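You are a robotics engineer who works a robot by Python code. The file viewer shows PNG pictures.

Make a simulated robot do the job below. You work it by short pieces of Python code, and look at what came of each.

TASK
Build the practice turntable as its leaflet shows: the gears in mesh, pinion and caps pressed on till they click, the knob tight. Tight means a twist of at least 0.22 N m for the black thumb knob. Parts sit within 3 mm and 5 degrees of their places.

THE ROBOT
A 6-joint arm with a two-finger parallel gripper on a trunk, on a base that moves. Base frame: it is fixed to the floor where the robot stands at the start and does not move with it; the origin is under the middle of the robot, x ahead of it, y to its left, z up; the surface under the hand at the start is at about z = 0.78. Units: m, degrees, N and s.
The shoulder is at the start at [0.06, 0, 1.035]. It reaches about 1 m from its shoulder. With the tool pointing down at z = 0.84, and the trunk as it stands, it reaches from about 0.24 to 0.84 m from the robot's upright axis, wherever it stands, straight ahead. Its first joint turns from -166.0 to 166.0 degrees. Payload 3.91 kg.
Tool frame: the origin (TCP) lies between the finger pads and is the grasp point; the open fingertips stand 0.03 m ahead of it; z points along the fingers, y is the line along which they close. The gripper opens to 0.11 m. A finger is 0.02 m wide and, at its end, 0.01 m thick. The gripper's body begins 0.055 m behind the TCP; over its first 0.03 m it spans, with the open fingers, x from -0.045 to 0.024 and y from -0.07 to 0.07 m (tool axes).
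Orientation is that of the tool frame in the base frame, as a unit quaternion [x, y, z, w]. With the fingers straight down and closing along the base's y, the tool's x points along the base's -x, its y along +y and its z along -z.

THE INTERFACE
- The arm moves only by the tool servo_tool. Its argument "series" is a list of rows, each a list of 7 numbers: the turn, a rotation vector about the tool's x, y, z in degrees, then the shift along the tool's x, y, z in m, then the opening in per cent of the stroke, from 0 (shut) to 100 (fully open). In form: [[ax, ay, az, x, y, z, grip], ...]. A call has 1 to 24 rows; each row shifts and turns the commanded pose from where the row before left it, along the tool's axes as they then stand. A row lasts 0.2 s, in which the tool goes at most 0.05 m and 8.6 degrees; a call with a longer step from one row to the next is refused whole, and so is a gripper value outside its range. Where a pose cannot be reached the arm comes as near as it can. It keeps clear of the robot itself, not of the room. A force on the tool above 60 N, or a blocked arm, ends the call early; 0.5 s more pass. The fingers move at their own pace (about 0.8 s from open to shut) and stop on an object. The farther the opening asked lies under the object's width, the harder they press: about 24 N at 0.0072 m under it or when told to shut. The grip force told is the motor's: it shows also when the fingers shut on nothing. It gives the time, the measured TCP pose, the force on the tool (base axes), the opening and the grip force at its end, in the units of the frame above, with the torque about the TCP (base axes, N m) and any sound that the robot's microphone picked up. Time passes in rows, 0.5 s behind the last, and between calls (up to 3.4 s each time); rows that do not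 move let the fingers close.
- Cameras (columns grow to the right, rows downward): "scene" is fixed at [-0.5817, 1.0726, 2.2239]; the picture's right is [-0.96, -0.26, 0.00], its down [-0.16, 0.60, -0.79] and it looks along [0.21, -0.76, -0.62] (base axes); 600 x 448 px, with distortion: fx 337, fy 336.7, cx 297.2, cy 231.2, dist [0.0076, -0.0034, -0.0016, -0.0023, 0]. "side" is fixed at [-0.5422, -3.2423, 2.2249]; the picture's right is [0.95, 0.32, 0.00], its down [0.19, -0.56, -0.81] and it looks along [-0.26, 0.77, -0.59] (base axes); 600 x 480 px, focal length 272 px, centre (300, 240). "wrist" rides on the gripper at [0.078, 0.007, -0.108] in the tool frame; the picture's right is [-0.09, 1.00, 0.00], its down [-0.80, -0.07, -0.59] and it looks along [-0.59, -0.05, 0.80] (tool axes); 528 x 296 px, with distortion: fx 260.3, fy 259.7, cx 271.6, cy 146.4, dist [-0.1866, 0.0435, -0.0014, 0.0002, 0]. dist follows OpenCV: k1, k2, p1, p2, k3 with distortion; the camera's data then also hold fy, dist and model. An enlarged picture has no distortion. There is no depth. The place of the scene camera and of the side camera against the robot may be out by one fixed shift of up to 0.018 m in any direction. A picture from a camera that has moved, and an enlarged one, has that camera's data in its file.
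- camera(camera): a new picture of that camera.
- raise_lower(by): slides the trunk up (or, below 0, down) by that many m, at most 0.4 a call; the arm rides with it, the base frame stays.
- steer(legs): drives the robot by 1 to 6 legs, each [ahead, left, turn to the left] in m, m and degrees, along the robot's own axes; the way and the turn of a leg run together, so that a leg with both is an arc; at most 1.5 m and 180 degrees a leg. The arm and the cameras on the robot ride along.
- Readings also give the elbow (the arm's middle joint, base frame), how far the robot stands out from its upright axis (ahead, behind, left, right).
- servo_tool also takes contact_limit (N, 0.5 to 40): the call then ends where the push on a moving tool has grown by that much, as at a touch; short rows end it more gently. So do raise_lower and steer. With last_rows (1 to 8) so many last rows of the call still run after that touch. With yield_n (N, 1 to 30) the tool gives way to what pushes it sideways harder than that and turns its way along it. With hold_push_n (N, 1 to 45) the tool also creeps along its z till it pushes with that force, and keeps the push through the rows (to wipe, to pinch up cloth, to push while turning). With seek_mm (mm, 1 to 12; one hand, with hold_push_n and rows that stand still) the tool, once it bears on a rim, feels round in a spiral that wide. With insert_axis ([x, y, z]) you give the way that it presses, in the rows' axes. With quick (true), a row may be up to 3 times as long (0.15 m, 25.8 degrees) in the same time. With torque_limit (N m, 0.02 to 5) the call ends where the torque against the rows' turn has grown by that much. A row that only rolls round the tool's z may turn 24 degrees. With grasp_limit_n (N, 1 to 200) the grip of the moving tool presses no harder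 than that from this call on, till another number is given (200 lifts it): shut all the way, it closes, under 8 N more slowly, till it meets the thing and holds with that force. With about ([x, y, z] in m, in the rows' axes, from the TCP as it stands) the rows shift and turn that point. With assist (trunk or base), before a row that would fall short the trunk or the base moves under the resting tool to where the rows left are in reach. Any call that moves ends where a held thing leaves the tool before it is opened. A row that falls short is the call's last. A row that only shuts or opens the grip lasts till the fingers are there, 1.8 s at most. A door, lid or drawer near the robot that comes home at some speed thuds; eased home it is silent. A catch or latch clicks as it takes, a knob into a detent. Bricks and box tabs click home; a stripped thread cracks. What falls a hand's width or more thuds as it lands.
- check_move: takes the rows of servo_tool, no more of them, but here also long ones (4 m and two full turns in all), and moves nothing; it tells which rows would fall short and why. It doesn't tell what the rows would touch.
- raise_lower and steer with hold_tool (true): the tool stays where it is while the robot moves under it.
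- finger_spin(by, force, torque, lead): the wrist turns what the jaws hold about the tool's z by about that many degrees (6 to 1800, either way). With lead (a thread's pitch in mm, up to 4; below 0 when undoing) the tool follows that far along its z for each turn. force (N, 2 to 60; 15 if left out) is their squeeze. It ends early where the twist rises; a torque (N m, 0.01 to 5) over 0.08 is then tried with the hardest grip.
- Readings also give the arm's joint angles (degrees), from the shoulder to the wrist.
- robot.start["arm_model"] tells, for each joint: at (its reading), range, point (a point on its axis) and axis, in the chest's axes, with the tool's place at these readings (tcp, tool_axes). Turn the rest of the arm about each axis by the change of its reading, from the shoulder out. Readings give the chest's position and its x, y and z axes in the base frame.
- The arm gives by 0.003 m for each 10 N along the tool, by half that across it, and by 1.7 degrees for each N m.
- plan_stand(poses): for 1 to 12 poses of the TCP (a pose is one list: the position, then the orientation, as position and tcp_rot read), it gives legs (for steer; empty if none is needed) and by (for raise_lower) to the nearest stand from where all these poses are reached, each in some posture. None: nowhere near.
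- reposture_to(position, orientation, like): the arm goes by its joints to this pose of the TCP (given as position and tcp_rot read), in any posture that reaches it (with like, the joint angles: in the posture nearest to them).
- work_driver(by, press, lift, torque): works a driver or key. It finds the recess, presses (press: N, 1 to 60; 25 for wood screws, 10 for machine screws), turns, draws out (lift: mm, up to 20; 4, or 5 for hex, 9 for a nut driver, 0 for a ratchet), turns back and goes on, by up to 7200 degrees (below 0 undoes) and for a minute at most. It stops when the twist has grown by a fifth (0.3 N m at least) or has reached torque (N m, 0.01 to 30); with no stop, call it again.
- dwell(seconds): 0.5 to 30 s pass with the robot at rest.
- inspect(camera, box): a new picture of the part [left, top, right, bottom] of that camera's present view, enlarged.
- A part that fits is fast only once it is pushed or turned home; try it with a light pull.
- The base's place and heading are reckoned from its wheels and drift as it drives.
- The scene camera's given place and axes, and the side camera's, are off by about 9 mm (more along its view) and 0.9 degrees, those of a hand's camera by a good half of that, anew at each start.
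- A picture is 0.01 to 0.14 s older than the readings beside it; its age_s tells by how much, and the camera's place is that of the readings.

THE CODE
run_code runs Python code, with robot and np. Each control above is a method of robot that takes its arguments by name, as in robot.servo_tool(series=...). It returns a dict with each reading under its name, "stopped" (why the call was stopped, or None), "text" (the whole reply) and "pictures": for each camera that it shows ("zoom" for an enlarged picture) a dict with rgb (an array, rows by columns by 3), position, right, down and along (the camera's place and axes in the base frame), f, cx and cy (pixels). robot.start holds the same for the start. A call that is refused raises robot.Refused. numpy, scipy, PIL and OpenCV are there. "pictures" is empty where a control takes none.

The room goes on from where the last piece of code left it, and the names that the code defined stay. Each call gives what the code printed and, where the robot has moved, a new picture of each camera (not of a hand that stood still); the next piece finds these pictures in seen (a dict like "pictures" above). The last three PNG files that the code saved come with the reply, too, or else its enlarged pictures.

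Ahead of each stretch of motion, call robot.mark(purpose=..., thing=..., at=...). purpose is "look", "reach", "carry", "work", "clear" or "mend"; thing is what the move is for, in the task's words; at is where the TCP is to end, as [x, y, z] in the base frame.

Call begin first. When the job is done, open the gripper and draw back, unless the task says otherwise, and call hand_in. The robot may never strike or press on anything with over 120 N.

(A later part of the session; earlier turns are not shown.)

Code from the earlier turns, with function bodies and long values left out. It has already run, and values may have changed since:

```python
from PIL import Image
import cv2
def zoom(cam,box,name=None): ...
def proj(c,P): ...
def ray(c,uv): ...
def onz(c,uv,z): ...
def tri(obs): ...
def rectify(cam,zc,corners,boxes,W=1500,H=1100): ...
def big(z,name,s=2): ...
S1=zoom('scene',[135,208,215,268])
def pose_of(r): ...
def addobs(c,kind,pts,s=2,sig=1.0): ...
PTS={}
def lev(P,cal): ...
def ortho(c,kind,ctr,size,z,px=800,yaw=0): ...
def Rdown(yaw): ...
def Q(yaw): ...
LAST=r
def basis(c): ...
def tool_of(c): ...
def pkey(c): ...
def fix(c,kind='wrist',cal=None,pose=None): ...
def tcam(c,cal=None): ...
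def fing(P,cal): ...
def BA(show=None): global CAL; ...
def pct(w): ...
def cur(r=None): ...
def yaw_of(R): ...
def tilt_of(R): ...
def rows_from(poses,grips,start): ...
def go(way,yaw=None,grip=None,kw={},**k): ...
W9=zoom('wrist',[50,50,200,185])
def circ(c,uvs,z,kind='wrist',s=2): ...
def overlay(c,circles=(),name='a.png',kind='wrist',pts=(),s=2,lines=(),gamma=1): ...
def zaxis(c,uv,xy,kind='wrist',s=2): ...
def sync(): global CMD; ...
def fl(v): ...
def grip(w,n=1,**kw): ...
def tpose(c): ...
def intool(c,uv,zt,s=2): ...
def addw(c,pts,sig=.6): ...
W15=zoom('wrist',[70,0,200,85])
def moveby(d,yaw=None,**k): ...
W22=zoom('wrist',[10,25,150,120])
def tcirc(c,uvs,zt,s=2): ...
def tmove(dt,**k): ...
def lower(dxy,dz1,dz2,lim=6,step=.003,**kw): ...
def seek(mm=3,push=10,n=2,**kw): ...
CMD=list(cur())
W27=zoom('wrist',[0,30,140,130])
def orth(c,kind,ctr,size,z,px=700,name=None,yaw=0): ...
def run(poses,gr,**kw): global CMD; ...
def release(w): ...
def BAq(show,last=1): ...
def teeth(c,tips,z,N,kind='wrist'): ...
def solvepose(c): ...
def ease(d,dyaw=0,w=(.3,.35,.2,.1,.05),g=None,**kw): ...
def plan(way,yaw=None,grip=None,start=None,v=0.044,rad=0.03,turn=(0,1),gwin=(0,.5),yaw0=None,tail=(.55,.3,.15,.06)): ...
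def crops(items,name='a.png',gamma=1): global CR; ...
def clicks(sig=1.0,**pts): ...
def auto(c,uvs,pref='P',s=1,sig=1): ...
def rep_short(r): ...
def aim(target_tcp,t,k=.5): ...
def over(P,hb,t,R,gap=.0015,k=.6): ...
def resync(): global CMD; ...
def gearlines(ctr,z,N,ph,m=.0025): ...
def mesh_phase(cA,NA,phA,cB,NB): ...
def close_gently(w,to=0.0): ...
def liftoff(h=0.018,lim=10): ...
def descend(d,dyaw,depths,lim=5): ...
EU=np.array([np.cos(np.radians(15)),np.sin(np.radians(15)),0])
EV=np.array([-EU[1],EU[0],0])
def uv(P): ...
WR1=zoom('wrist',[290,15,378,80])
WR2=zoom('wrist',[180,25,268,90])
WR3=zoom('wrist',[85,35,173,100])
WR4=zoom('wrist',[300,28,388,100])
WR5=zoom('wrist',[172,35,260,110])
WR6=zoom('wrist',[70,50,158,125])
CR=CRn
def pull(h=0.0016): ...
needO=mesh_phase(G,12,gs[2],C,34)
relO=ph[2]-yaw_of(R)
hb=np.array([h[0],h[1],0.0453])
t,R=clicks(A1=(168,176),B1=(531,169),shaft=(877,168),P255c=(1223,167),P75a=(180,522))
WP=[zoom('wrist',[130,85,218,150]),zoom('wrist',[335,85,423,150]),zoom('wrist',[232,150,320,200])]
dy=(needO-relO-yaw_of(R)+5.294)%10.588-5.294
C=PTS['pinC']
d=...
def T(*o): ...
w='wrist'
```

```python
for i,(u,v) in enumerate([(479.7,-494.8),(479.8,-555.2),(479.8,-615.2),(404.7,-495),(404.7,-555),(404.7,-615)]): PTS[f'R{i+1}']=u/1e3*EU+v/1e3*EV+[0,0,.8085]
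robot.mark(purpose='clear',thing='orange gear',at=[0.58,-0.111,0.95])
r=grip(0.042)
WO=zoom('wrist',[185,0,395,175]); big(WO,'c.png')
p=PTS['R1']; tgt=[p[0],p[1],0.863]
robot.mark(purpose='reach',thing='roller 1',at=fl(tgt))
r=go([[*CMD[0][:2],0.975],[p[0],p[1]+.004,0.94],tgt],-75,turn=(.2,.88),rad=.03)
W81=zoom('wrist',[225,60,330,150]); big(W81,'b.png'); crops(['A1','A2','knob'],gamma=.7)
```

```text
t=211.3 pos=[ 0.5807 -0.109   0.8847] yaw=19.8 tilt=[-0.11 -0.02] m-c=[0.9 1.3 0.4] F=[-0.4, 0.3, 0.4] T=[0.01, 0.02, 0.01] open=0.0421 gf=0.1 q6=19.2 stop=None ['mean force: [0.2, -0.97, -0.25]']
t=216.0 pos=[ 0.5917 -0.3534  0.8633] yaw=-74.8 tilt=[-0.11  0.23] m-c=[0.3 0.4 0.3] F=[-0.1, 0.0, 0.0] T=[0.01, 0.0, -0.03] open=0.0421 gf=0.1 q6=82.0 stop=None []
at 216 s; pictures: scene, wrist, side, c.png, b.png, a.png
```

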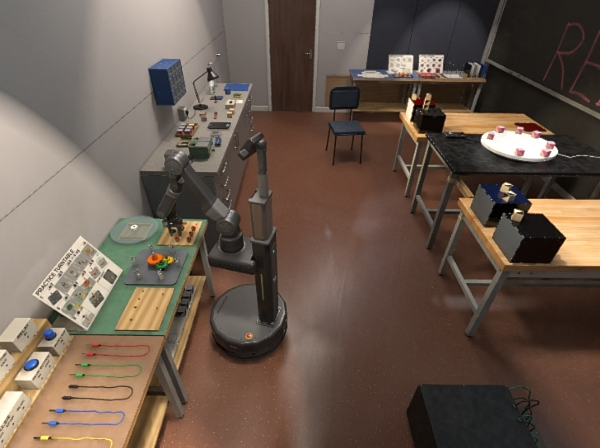

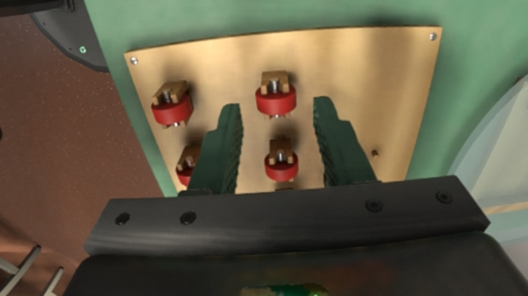

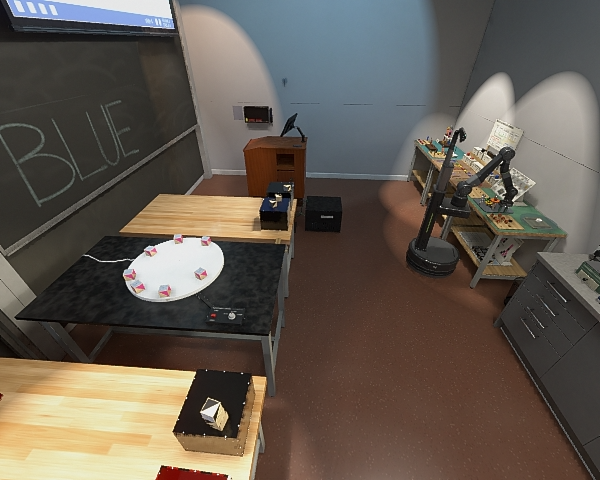

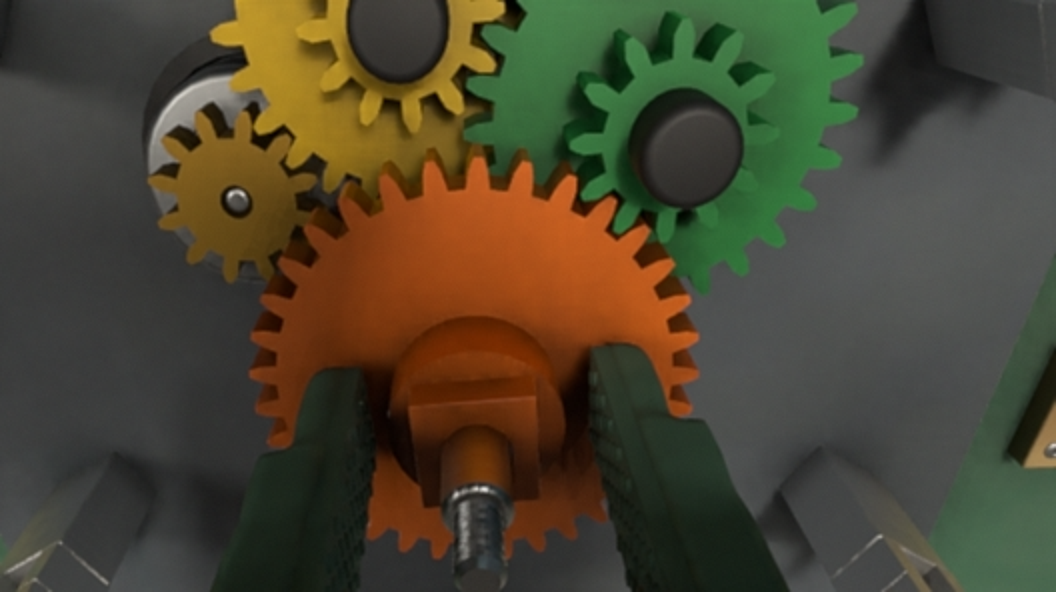

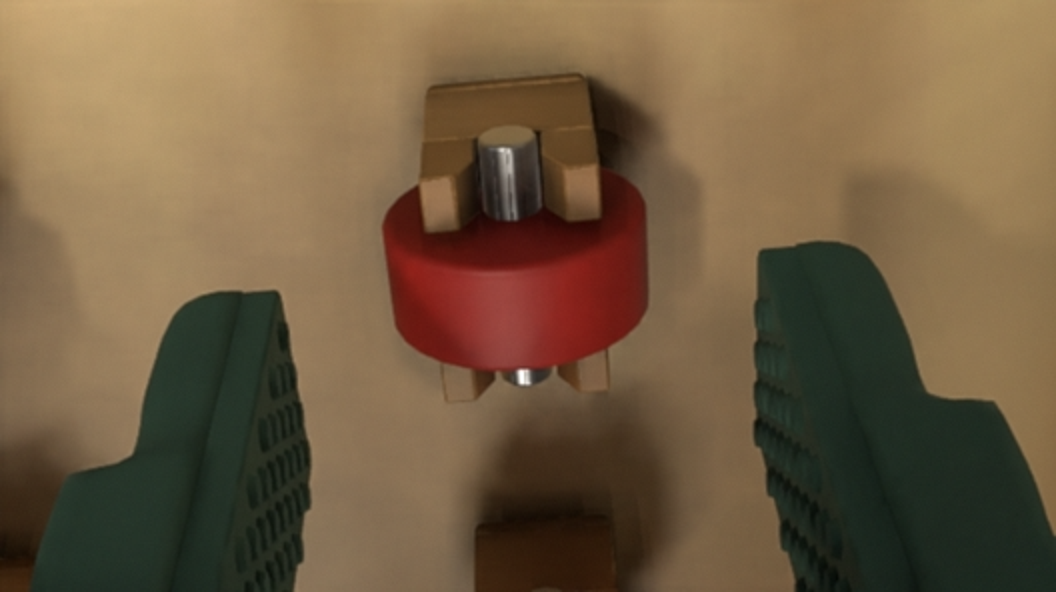

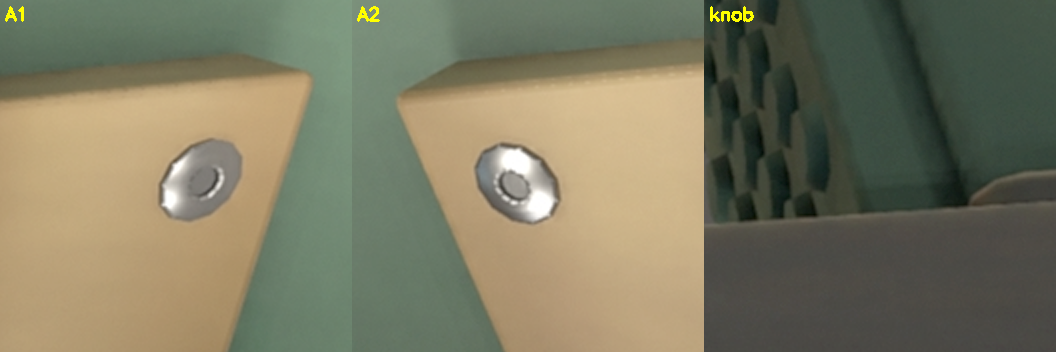

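```python
t,R=clicks(A1=(202,181),A2=(516,185))
print('axle end',uv(onz(fix(W81),[(254,68.5)],0.8085)[0]))
def roller_lines(ctr,ax,hw=.006):
    ax=np.array(ax,float); e1=np.cross(ax,[0,0,1.]); e1/=np.linalg.norm(e1); e2=np.cross(ax,e1); a=np.linspace(0,2*np.pi,60)[:,None]; o=np.cos(a)*e1+np.sin(a)*e2
    return [ctr+s*hw*ax+.015*o for s in(1,-1)]+[ctr+s*.014*ax+.003*o for s in(1,-1)]
im1=overlay(W81,name=None,lines=roller_lines(PTS['R1'],EV),s=1)
def pick_roller(n,t,k=.7):
    p=PTS[f'R{n}']; g=np.array([p[0],p[1],0.8335])
    robot.mark(purpose='reach',thing=f'roller {n}',at=fl(g))
    r=ease(aim(g,t,k))
    r=close_gently(0.030,0.018)
    assert not r['stopped'] and 0.026<r['opening']<0.032
    z=zoom('wrist',[225,75,330,165]); tg=(tool_of(z)[0]+r['position'])/2; print('grip at',uv(tg),'roller',uv(p))
    return z,tg
W82,tg=pick_roller(1,t)
F=PTS['F315']
robot.mark(purpose='carry',thing='roller 1',at=[float(F[0]),float(F[1]),0.876])
r=liftoff(0.014)
W83=zoom('wrist',[225,75,330,165]); big(W83,'b.png'); Image.fromarray(np.concatenate([im1,W82['rgb']],1)).save('a.png')
```

```text
true [ 0.5914 -0.3522  0.8642] yaw -74.67 tilt [-0.1804  0.0815] true-cmd [0.  1.6 1.2] corr [-0.2 -0.2 -2.6]
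axle end [ 479.8 -481.1  808.5]
t=217.3 pos=[ 0.5919 -0.355   0.835 ] yaw=-74.8 tilt=[-0.2  0.3] m-c=[ 0.5 -0.1  2.3] F=[-0.6, 1.0, 0.3] T=[0.0, -0.03, 0.0] open=0.0421 gf=0.0 q6=81.8 stop=None []
t=219.5 pos=[ 0.5916 -0.3547  0.8339] yaw=-75.4 tilt=[0.12 0.34] m-c=[0.2 0.2 1.2] F=[0.0, 0.1, -0.6] T=[0.0, 0.03, -0.02] open=0.0267 gf=22.1 q6=82.1 stop=None ['mean force: [-0.34, -0.21, 0.15]']
grip at [ 478.9 -495.1  834.5] roller [ 479.7 -494.8  808.5]
t=221.0 pos=[ 0.5906 -0.354   0.8479] yaw=-75.4 tilt=[0.12 0.34] m-c=[-0.8  0.9  1.2] F=[0.9, -0.1, -0.5] T=[0.02, 0.0, 0.03] open=0.0267 gf=22.3 q6=82.2 stop=None []
at 221 s; pictures: scene, wrist, side, b.png, a.png
```

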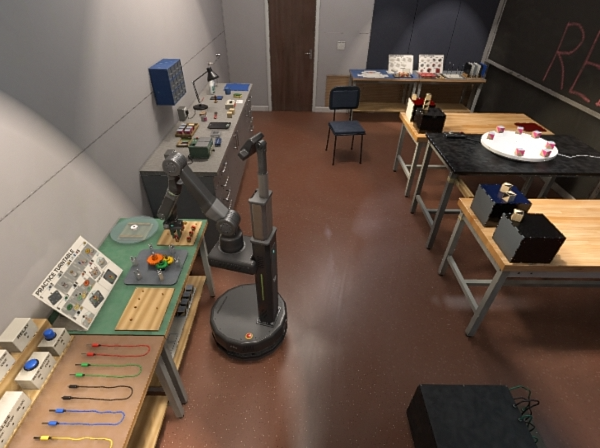

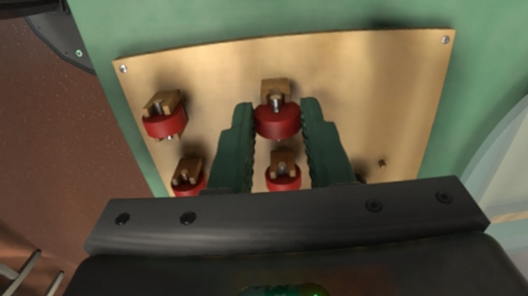

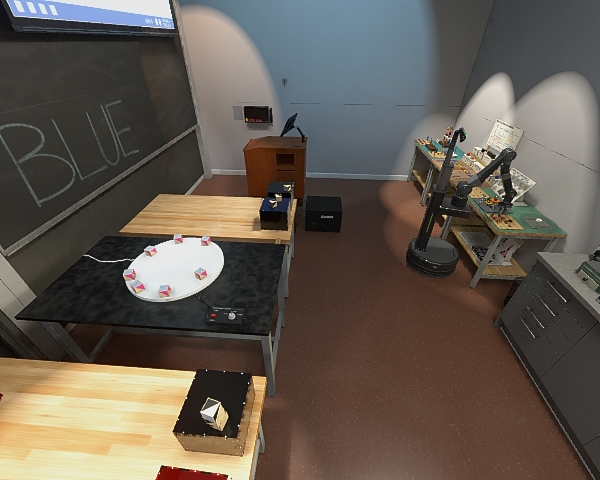

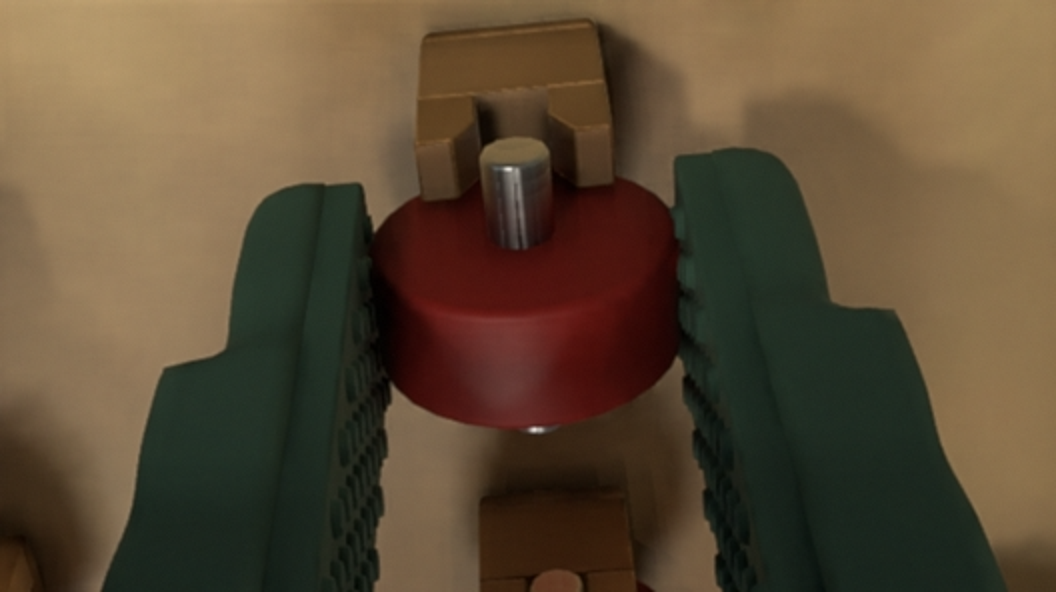

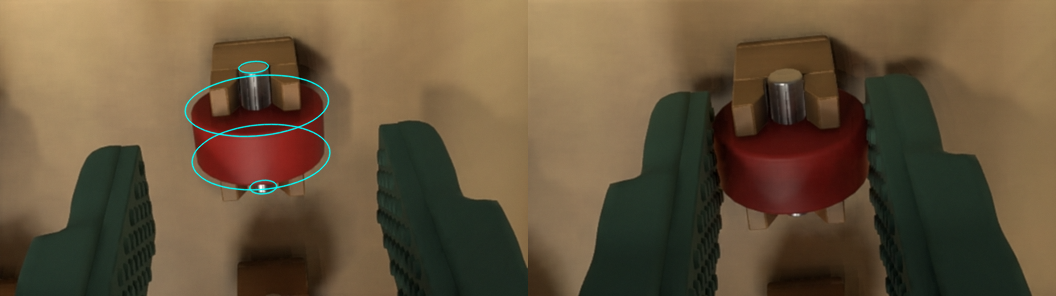

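```python
def inhand(z,u,zt):
    e=intool(z,[u],zt)[0]; c=np.array([e[0]-0.014,e[1],zt]); print('roller in hand',c*1e3); return c
rc=inhand(W83,(515,151),tg[2]-0.8085)
def to_fork(a,yw,rc,via=()):
    F=PTS[f'F{a}']; tgt=F+[0,0,0.026]-Rdown(yw)@rc
    r=go([[*CMD[0][:2],0.93],*via,[tgt[0],tgt[1],0.945],tgt],yw,rad=.03,turn=(.15,.85))
    assert r['opening']>0.025
    z=zoom('wrist',[225,55,330,155]); big(z,'b.png'); return z
W84=to_fork(315,-45,rc); crops(['P315b','P315d','P255c','P15b','shaft'])
```

```text
roller in hand [-0.4295  0.0319 25.9636]
t=223.7 pos=[ 0.6705 -0.2012  0.9127] yaw=-45.0 tilt=[ 0.11 -0.04] m-c=[-0.3 -0.4  1.7] F=[0.4, 0.1, -0.1] T=[-0.03, 0.02, 0.04] open=0.0267 gf=22.2 q6=69.3 stop=None []
P15b out of view
shaft out of view
at 224 s; pictures: scene, wrist, side, b.png, a.png
```

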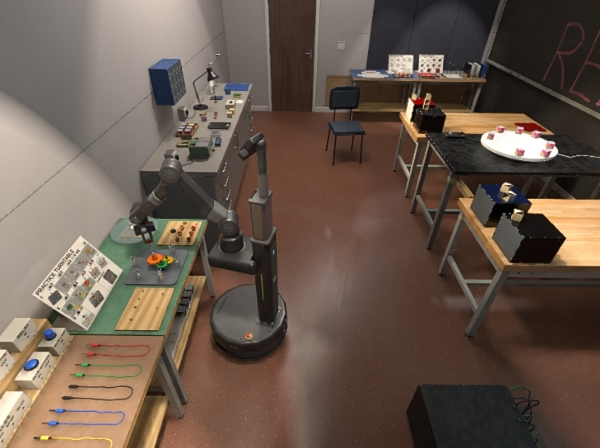

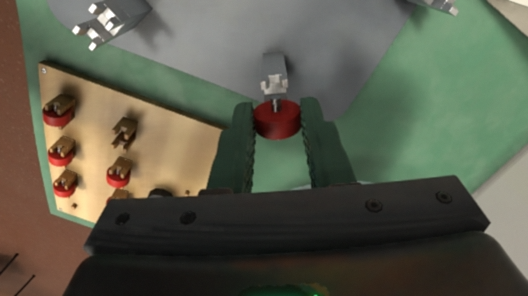

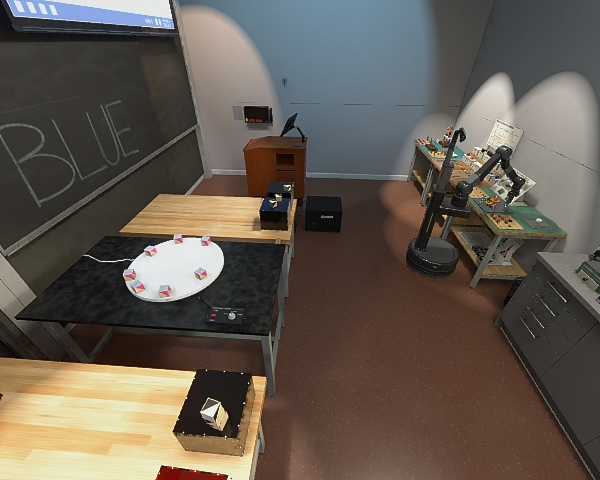

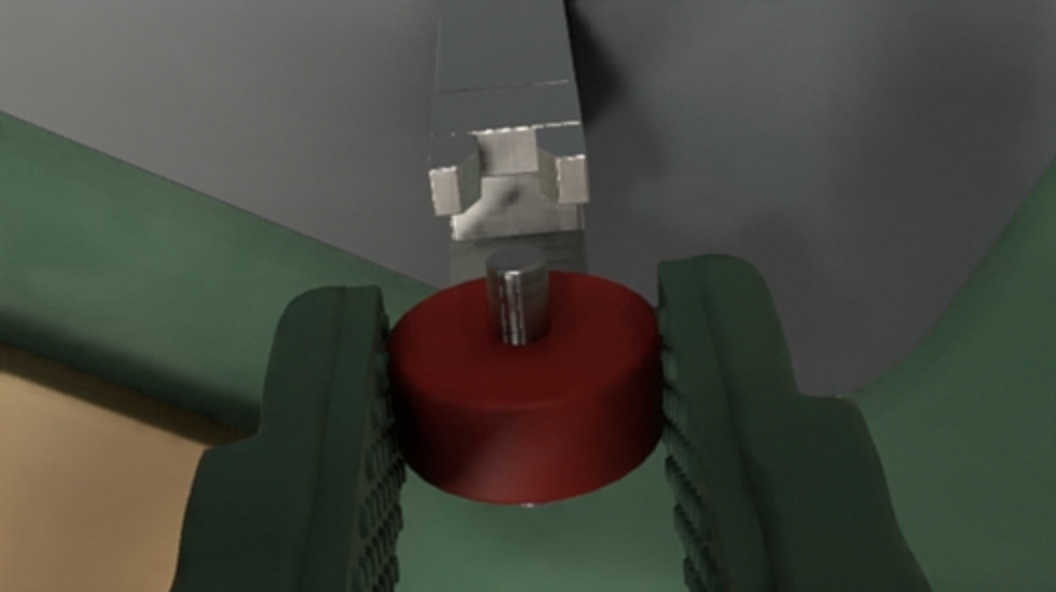

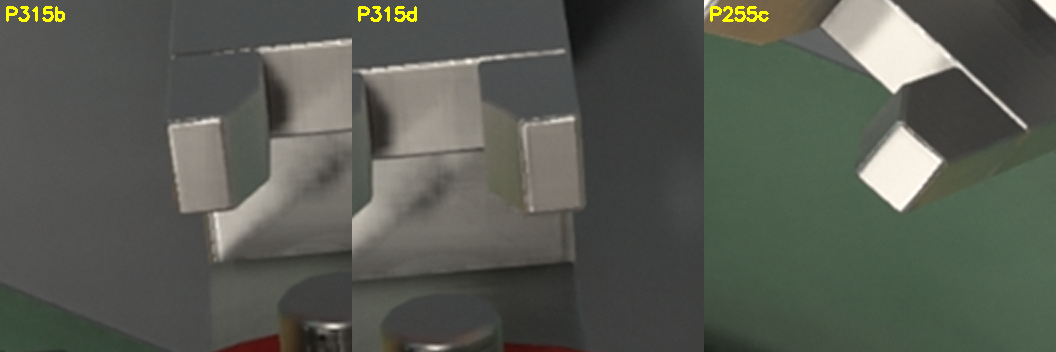

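```python
t,R=clicks(P315b=(200,166),P315d=(552,165),P255c=(901,168))
def set_roller(a,yw,rc,t,R,k=.7):
    F=PTS[f'F{a}']; print('need',(F-(t+R@rc))*1e3)
    d=over(F,rc,t,R,gap=.0155,k=k); dy=(yw-yaw_of(R)); dy=dy if abs(dy)>.6 else 0
    r=descend(d,dy,[.002,.004,.007,.011,.014,.017,.020,.022,.024,.026],lim=4)
    z=zoom('wrist',[225,65,330,165]); big(z,'b.png'); zt=(tool_of(z)[0][2]+r['position'][2])/2; print('axle z',zt-rc[2]); return z
W85=set_roller(315,-45,rc,t,R)
```

```text
true [ 0.6705 -0.1998  0.9133] yaw -45.07 tilt [ 0.1938 -0.0939] true-cmd [-0.3  1.   2.4] corr [-0.7 -1.3  0.3]
need [  0.1925  -0.9799 -28.3519]
t=226.9 pos=[ 0.6714 -0.2009  0.878 ] yaw=-45.0 tilt=[ 0.11 -0.04] m-c=[0.5 0.6 0. ] F=[0.3, -0.9, -0.3] T=[-0.02, 0.0, -0.02] open=0.0267 gf=21.8 q6=69.3 stop=stopped in row 13: the force on the tool changed by as much as was asked; the commanded pose now lies on the row's line, as far along as the tool got []
axle z 0.8525436462674449
at 227 s; pictures: scene, wrist, side, b.png
```

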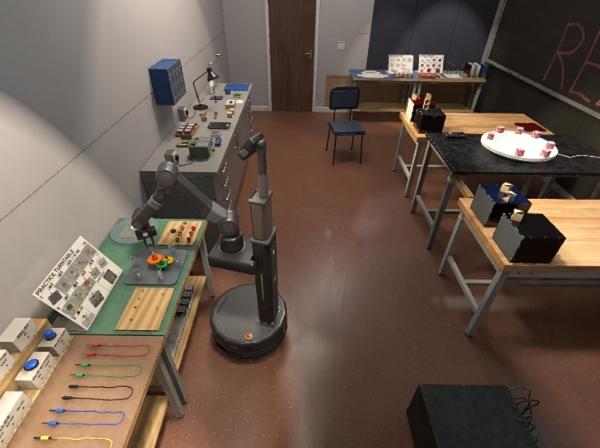

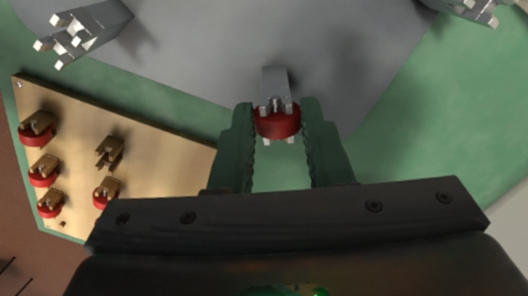

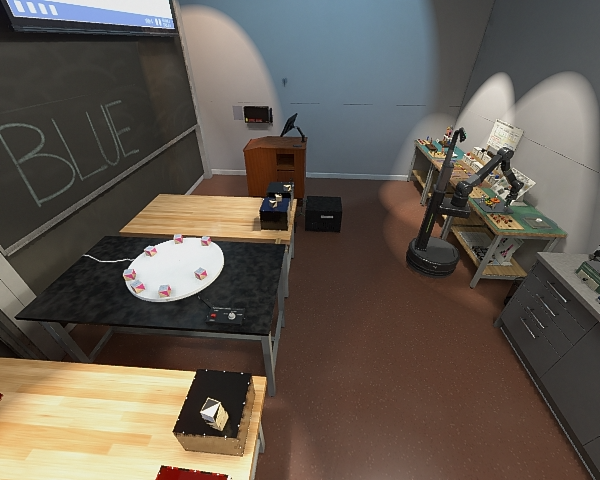

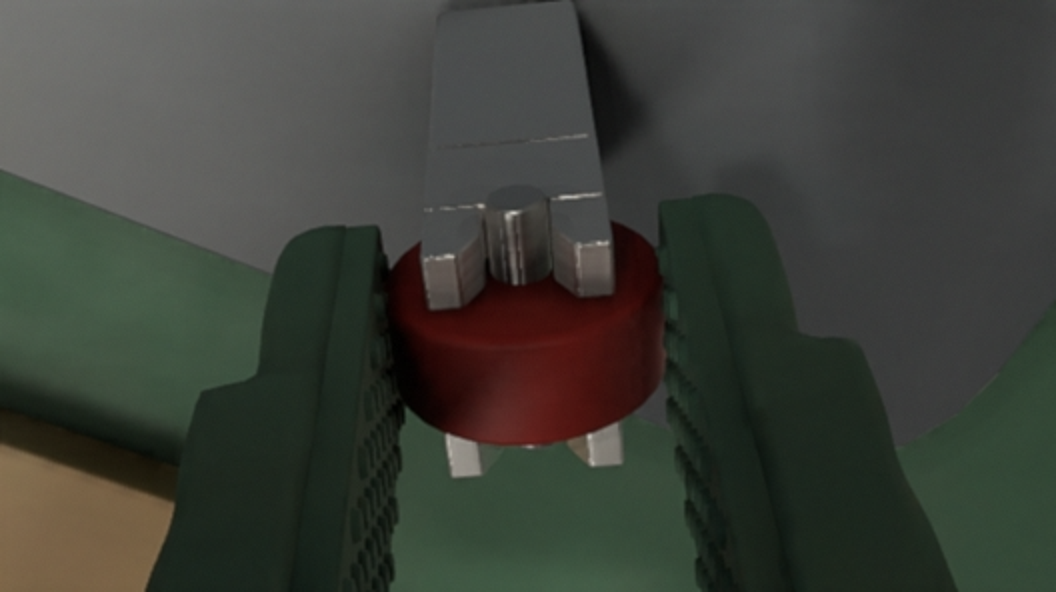

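```python
def redness(im):
    f=im.astype(np.float32)+4; return np.clip((f[...,0]/(f[...,1]+f[...,2])-0.9)/0.6,0,1).astype(np.float32)
def shift(ref,box,z):
    x0,y0,x1,y1=box; m=cv2.matchTemplate(redness(z['rgb']),redness(ref['rgb'])[y0:y1,x0:x1],cv2.TM_CCOEFF_NORMED)
    _,s,_,(u,v)=cv2.minMaxLoc(m); print('match',round(s,3),u-x0,v-y0); assert s>.8
    return np.array([u-x0,v-y0],float)
def fetch_roller(n,prev,via=(),zup=0.935):
    robot.mark(purpose='clear',thing=prev,at=[float(CMD[0][0]),float(CMD[0][1]),0.92])
    r=grip(0.041)
    global WREL; WREL=zoom('wrist',[225,65,330,165])
    p=PTS[f'R{n}']; tgt=[p[0],p[1],0.863]
    robot.mark(purpose='reach',thing=f'roller {n}',at=fl(tgt))
    r=go([[*CMD[0][:2],zup],*via,[p[0],p[1]+.003,0.92],tgt],-75,turn=(.15,.88),rad=.03)
    z=zoom('wrist',[225,60,330,150]); s=shift(W81,(180,75,336,195),z)
    t,R=tool_of(z); t[2]=(t[2]+r['position'][2])/2
    e=intool(z,[np.array([254,68.5])+s],t[2]-0.8085,s=1)[0]-[0.014,0,0]
    t=p-R@e; print('true-cmd',(t-CMD[0])*1e3)
    assert np.linalg.norm(t-CMD[0])<0.007
    z,tg=pick_roller(n,t)
    return tg
def lift_roller(n,a,tg):
    F=PTS[f'F{a}']; robot.mark(purpose='carry',thing=f'roller {n}',at=[float(F[0]),float(F[1]),0.877])
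    r=liftoff(0.014); assert not r['stopped'] and r['opening']>.025
    z=zoom('wrist',[225,75,330,165]); s=shift(W83,(180,80,345,220),z)
    return inhand(z,np.array([515,151])+2*s,tg[2]-0.8085)
tg=fetch_roller(2,'roller 1')
rc=lift_roller(2,255,tg)
W86=to_fork(255,-105,rc); crops(['P255b','P255d','P315b','P195d','A1'])
```

```text
t=227.4 pos=[ 0.6698 -0.2011  0.8788] yaw=-45.0 tilt=[ 0.11 -0.04] m-c=[-1.1  0.4  0.8] F=[0.4, -0.1, -0.1] T=[-0.01, 0.0, 0.01] open=0.0408 gf=0.1 q6=69.3 stop=None ['mean force: [0.66, 0.0, -0.6]']
t=230.1 pos=[ 0.6074 -0.4127  0.8607] yaw=-75.2 tilt=[-0.07 -0.09] m-c=[ 0.3 -0.6 -2.3] F=[-0.2, -0.1, -0.8] T=[0.0, 0.01, -0.01] open=0.0408 gf=0.1 q6=74.3 stop=None []
match 0.963 3 4
true-cmd [-0.7461  1.4326 -1.7799]
t=231.3 pos=[ 0.6085 -0.4133  0.8334] yaw=-75.0 tilt=[0. 0.] m-c=[ 0.8 -0.2 -1.3] F=[-0.8, -0.1, 0.2] T=[0.01, -0.01, -0.01] open=0.0408 gf=0.0 q6=74.2 stop=None []
t=233.1 pos=[ 0.6088 -0.4135  0.833 ] yaw=-75.2 tilt=[-0.32 -0.04] m-c=[ 1.1 -0.4 -1.7] F=[-1.0, -0.2, 1.1] T=[0.03, 0.03, 0.0] open=0.0267 gf=22.7 q6=74.3 stop=None ['mean force: [0.05, -0.1, 0.24]']
grip at [ 479.7 -555.8  833.1] roller [ 479.8 -555.2  808.5]
t=234.5 pos=[ 0.6094 -0.412   0.8469] yaw=-75.2 tilt=[-0.16 -0.02] m-c=[ 1.7  1.1 -1.8] F=[0.5, -0.7, 0.1] T=[0.0, 0.01, 0.03] open=0.0267 gf=22.5 q6=74.3 stop=None []
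match 0.97 0 -2
roller in hand [ 0.5983  0.0858 24.5957]
t=237.1 pos=[ 0.5463 -0.2354  0.9065] yaw=-105.1 tilt=[0.25 0.05] m-c=[-0.9 -0.6 -3.1] F=[-0.1, -0.4, 0.0] T=[-0.02, -0.02, 0.01] open=0.0267 gf=22.6 q6=132.3 stop=None []
P315b out of view
at 237 s; pictures: scene, wrist, side, b.png, a.png
```

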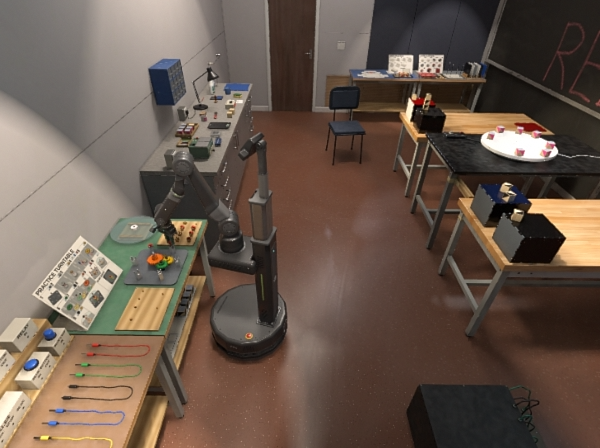

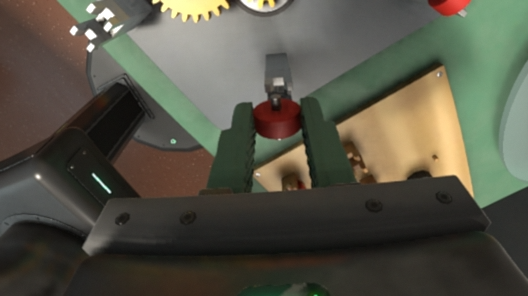

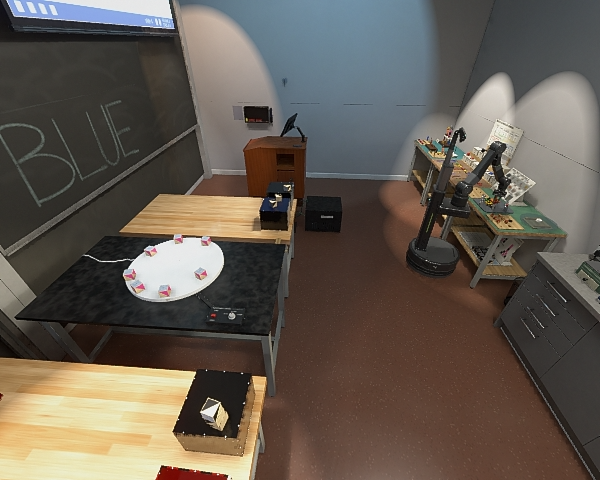

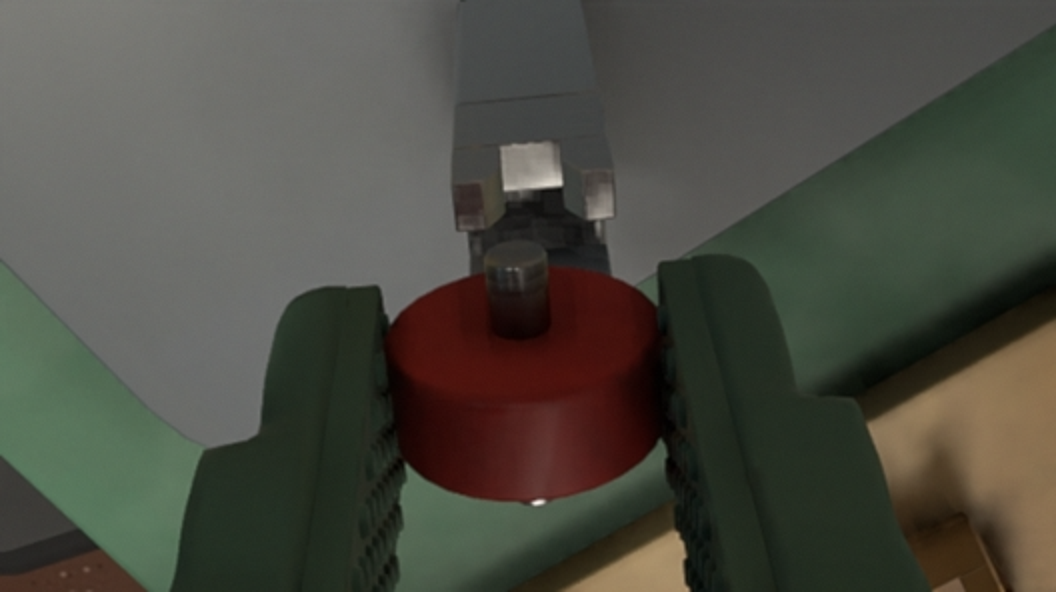

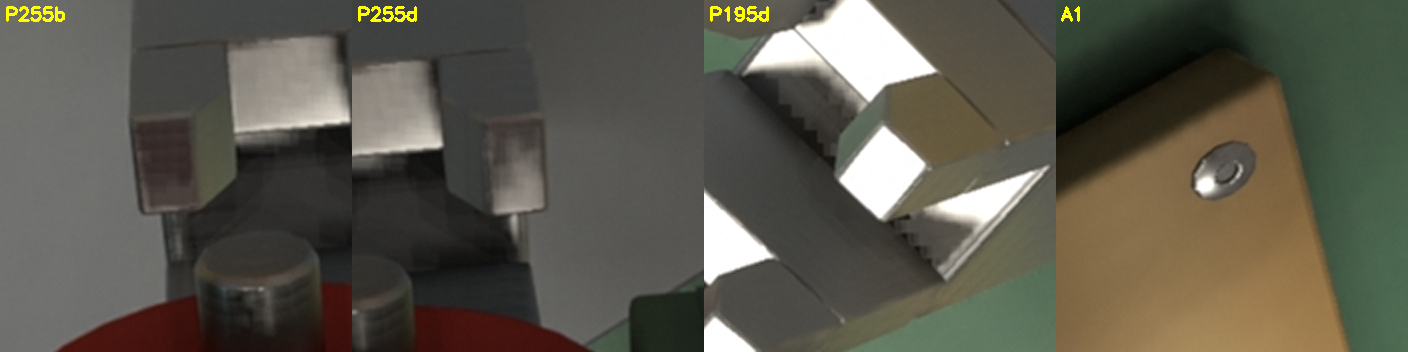

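```python
t,R=clicks(P255b=(166,165),P255d=(517,164),P195d=(884,173),A1=(1225,171))
W87=set_roller(255,-105,rc,t,R); big(W87,'b.png',1)
```

```text
true [ 0.5452 -0.2332  0.9073] yaw -105.08 tilt [0.224  0.1211] true-cmd [-2.   1.6 -2.3] corr [ 0.5 -0.4  1.2]
need [  1.8897  -1.6929 -23.6623]
t=240.2 pos=[ 0.5466 -0.2356  0.876 ] yaw=-105.1 tilt=[0.18 0.14] m-c=[-1.9  0.4  0. ] F=[-2.4, 0.9, 1.3] T=[0.05, 0.07, -0.01] open=0.0267 gf=22.5 q6=131.7 stop=stopped in row 12: the force on the tool changed by as much as was asked; the commanded pose now lies on the row's line, as far along as the tool got []
axle z 0.8521723386069997
at 240 s; pictures: scene, wrist, side, b.png
```

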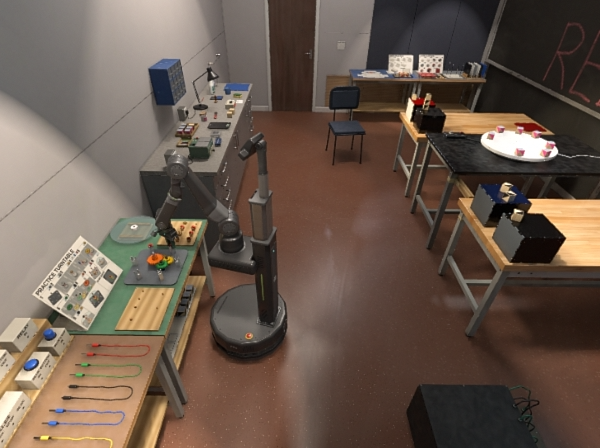

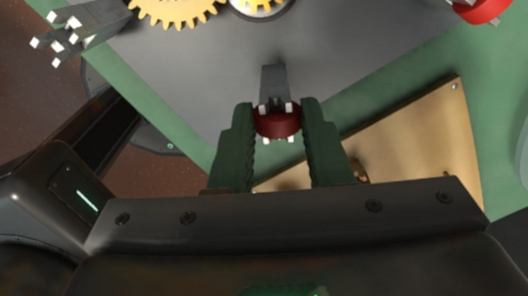

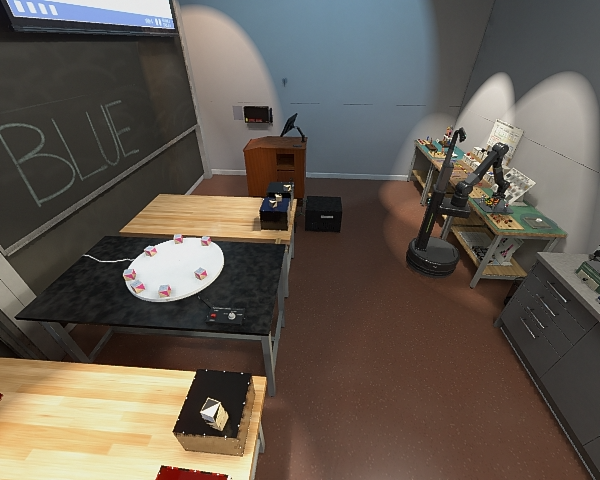

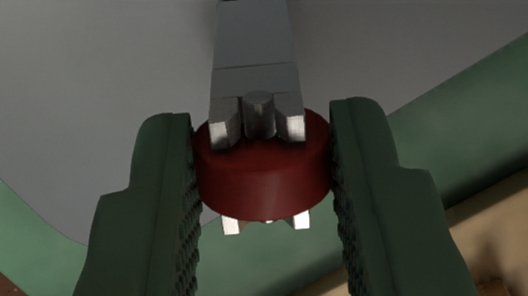

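```python
tg=fetch_roller(3,'roller 2')
rc=lift_roller(3,15,tg)
W88=to_fork(15,15,rc); big(W88,'b.png',1); crops(['P15b','P15d','P75a','B1'])
```

```text
t=241.0 pos=[ 0.5487 -0.2371  0.8766] yaw=-105.1 tilt=[0. 0.] m-c=[ 0.2 -1.1  0.6] F=[-0.2, -0.6, -0.2] T=[-0.05, -0.02, -0.01] open=0.0408 gf=0.1 q6=131.7 stop=None ['mean force: [-0.82, 0.48, 0.73]']
t=243.6 pos=[ 0.6231 -0.4712  0.8632] yaw=-75.1 tilt=[-0.18  0.14] m-c=[ 0.4 -1.1  0.2] F=[0.2, -0.6, 0.4] T=[0.01, 0.01, -0.01] open=0.0408 gf=0.1 q6=66.5 stop=None []
match 1.0 136 94
true-cmd [-33.4825  17.6695   0.8858]
Traceback (most recent call last):
  File "code90", line 2, in <module>
    tg=fetch_roller(3,'roller 2')
  File "code88", line 19, in fetch_roller
    assert np.linalg.norm(t-CMD[0])<0.007
           ^^^^^^^^^^^^^^^^^^^^^^^^^^^^^^
AssertionError
at 244 s; pictures: scene, wrist, side, 453_zoom.png, 455_zoom.png
```

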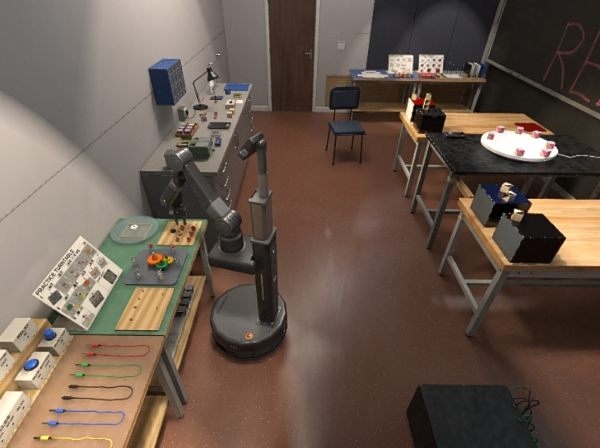

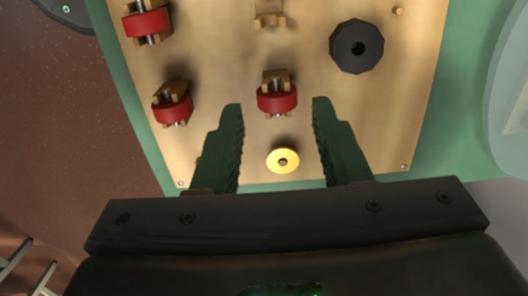

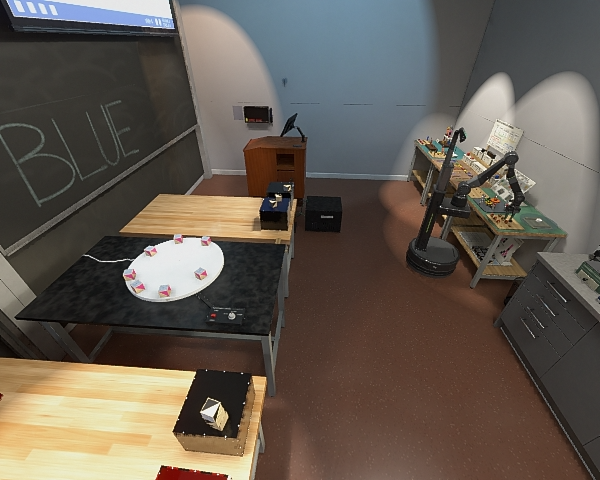

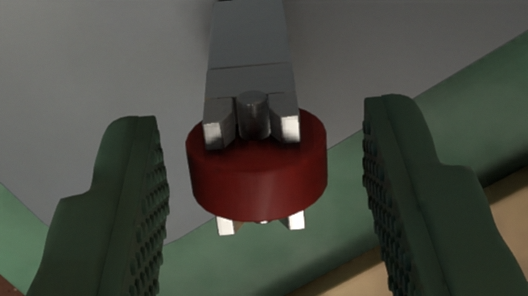

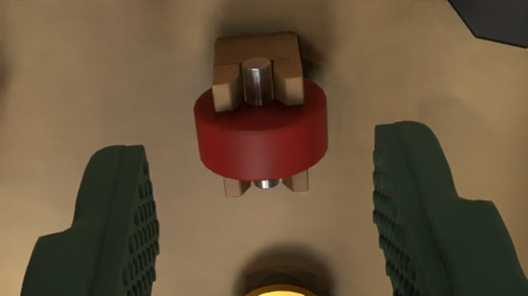

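```python
def shift(ref,box,z,w=36):
    x0,y0,x1,y1=box; m=cv2.matchTemplate(redness(z['rgb'])[y0-w:y1+w,x0-w:x1+w],redness(ref['rgb'])[y0:y1,x0:x1],cv2.TM_CCOEFF_NORMED)
    _,s,_,(u,v)=cv2.minMaxLoc(m); print('match',round(s,3),u-w,v-w); assert s>.8
    return np.array([u-w,v-w],float)
n=3; p=PTS['R3']; r=LAST
z=zoom('wrist',[225,60,330,150]); s=shift(W81,(180,75,336,195),z)
t,R=tool_of(z); t[2]=(t[2]+r['position'][2])/2
e=intool(z,[np.array([254,68.5])+s],t[2]-0.8085,s=1)[0]-[0.014,0,0]
t=p-R@e; print('true-cmd',(t-CMD[0])*1e3); assert np.linalg.norm(t-CMD[0])<0.007
WW1=zoom('wrist',[240,130,328,190]); crops(['washer','knob','A3','A4'],'d.png',gamma=.7); CRw=CR
z,tg=pick_roller(3,t)
rc=lift_roller(3,15,tg)
W88=to_fork(15,15,rc); big(W88,'b.png',1); crops(['P15b','P15d','P75a','B1'])
```

```text
match 0.973 3 -5
true-cmd [-0.7252  0.3887  0.7996]
t=244.9 pos=[ 0.6235 -0.4696  0.8326] yaw=-75.1 tilt=[-0.09  0.07] m-c=[ 0.3  0.7 -0.3] F=[0.8, 0.0, 0.4] T=[-0.01, 0.02, 0.01] open=0.0408 gf=0.1 q6=66.7 stop=None []
t=246.7 pos=[ 0.6224 -0.471   0.8335] yaw=-75.1 tilt=[-0.18  0.14] m-c=[-0.8 -0.7  0.6] F=[0.5, 0.2, 0.4] T=[0.02, -0.02, -0.01] open=0.0266 gf=21.9 q6=66.5 stop=None ['mean force: [0.33, 0.08, 0.02]']
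grip at [ 479.  -615.1  833.7] roller [ 479.8 -615.2  808.5]
t=248.2 pos=[ 0.6231 -0.4702  0.8466] yaw=-75.0 tilt=[-0.18  0.14] m-c=[-0.1  0.1 -0.3] F=[0.4, 0.7, -0.3] T=[-0.01, 0.01, 0.03] open=0.0266 gf=22.6 q6=66.4 stop=None []
match 0.936 0 9
roller in hand [-1.7573 -0.0916 25.2138]
t=253.1 pos=[ 0.7046 -0.0792  0.9106] yaw=14.9 tilt=[-0.03  0.23] m-c=[ 2.  -1.4  0.4] F=[0.1, 0.2, -0.8] T=[0.01, -0.01, 0.02] open=0.0266 gf=21.7 q6=18.6 stop=None []
B1 out of view
at 253 s; pictures: scene, wrist, side, d.png, b.png, a.png
```

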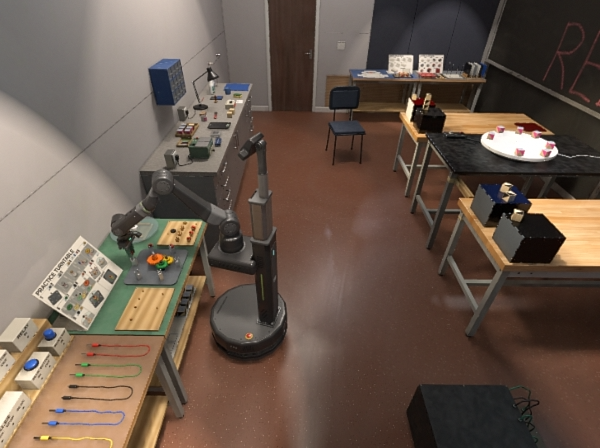

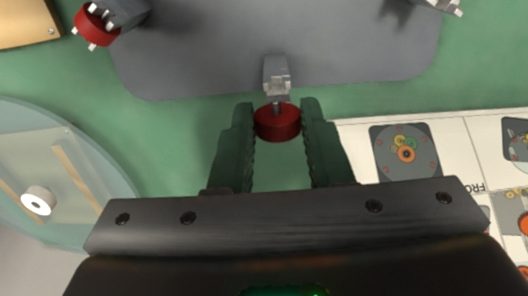

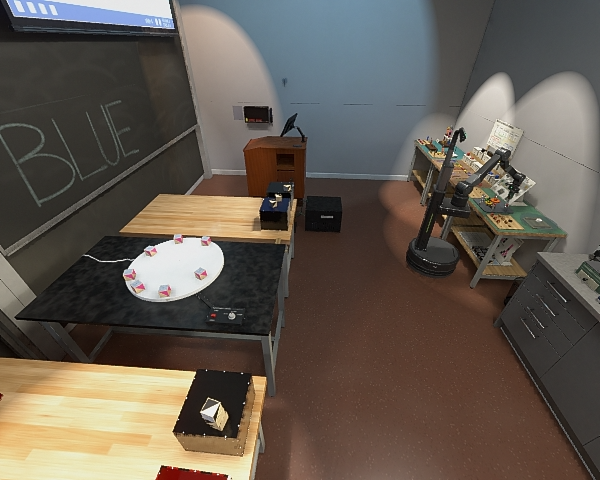

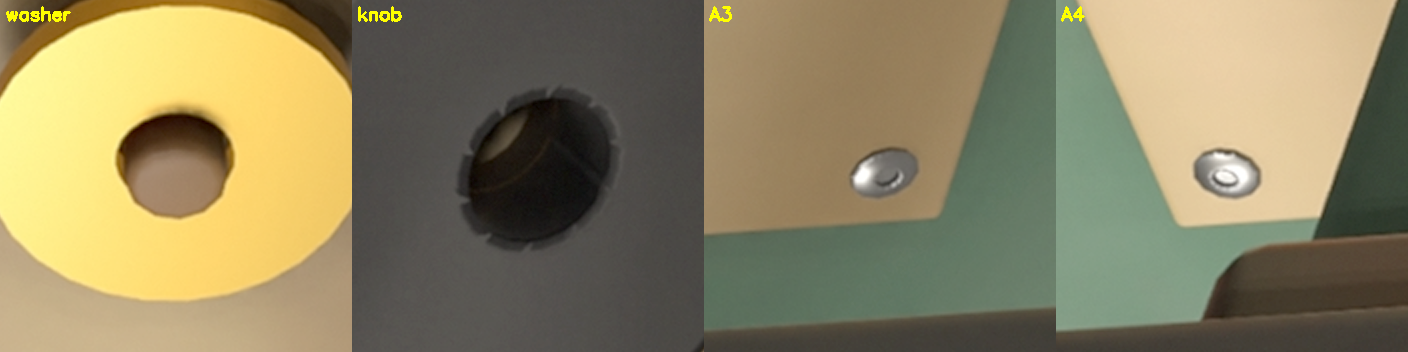

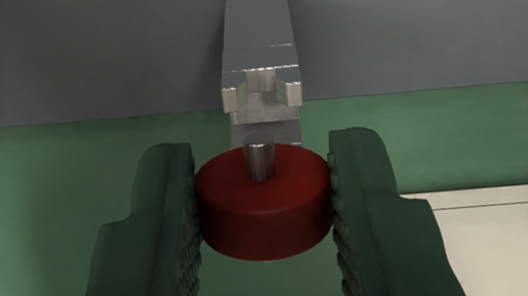

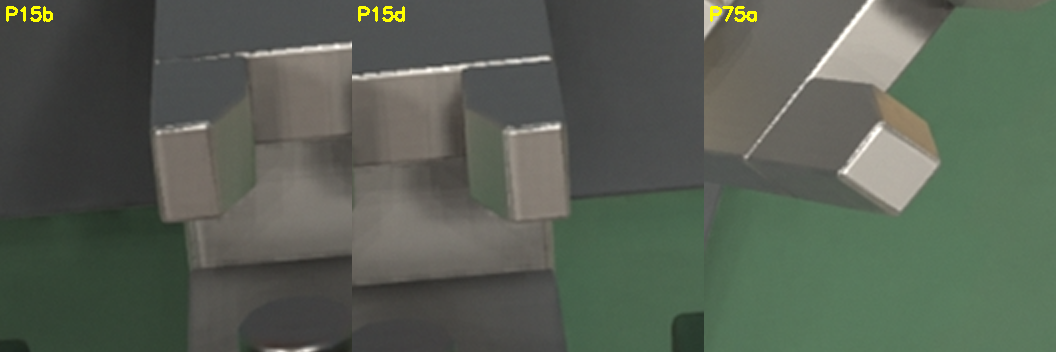

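```python
CRn=CR; CR=CRw; _=clicks(washer=(176,180),knob=(540,170),A3=(885,174),A4=(1226,175)); CR=CRn
t,R=clicks(P15b=(186,173),P15d=(536,172),P75a=(889,169))
WPL=zoom('wrist',[0,160,88,240])
W89=set_roller(15,15,rc,t,R); big(W89,'b.png',1); overlay(WPL,name='a.png',gamma=1.2)
```

```text
true [ 0.6218 -0.4698  0.8635] yaw -74.9 tilt [0.0692 0.1681] true-cmd [ -80.8 -392.   -46.8] corr [-0.  -0.6 -0.9]
true [ 0.7037 -0.0788  0.9101] yaw 15.09 tilt [-0.0672  0.1115] true-cmd [ 1.1 -1.1 -0.1] corr [ 0.4 -0.4  0. ]
need [ -1.1052   0.9999 -25.8891]
t=254.9 pos=[ 0.7019 -0.0774  0.8974] yaw=14.9 tilt=[-0.03  0.23] m-c=[ 0.1 -0.3  0. ] F=[0.1, -1.7, 1.0] T=[0.0, 0.03, -0.02] open=0.0266 gf=22.3 q6=18.9 stop=stopped in row 7: the force on the tool changed by as much as was asked; the commanded pose now lies on the row's line, as far along as the tool got []
axle z 0.8724860054274192
at 255 s; pictures: scene, wrist, side, b.png, a.png
```

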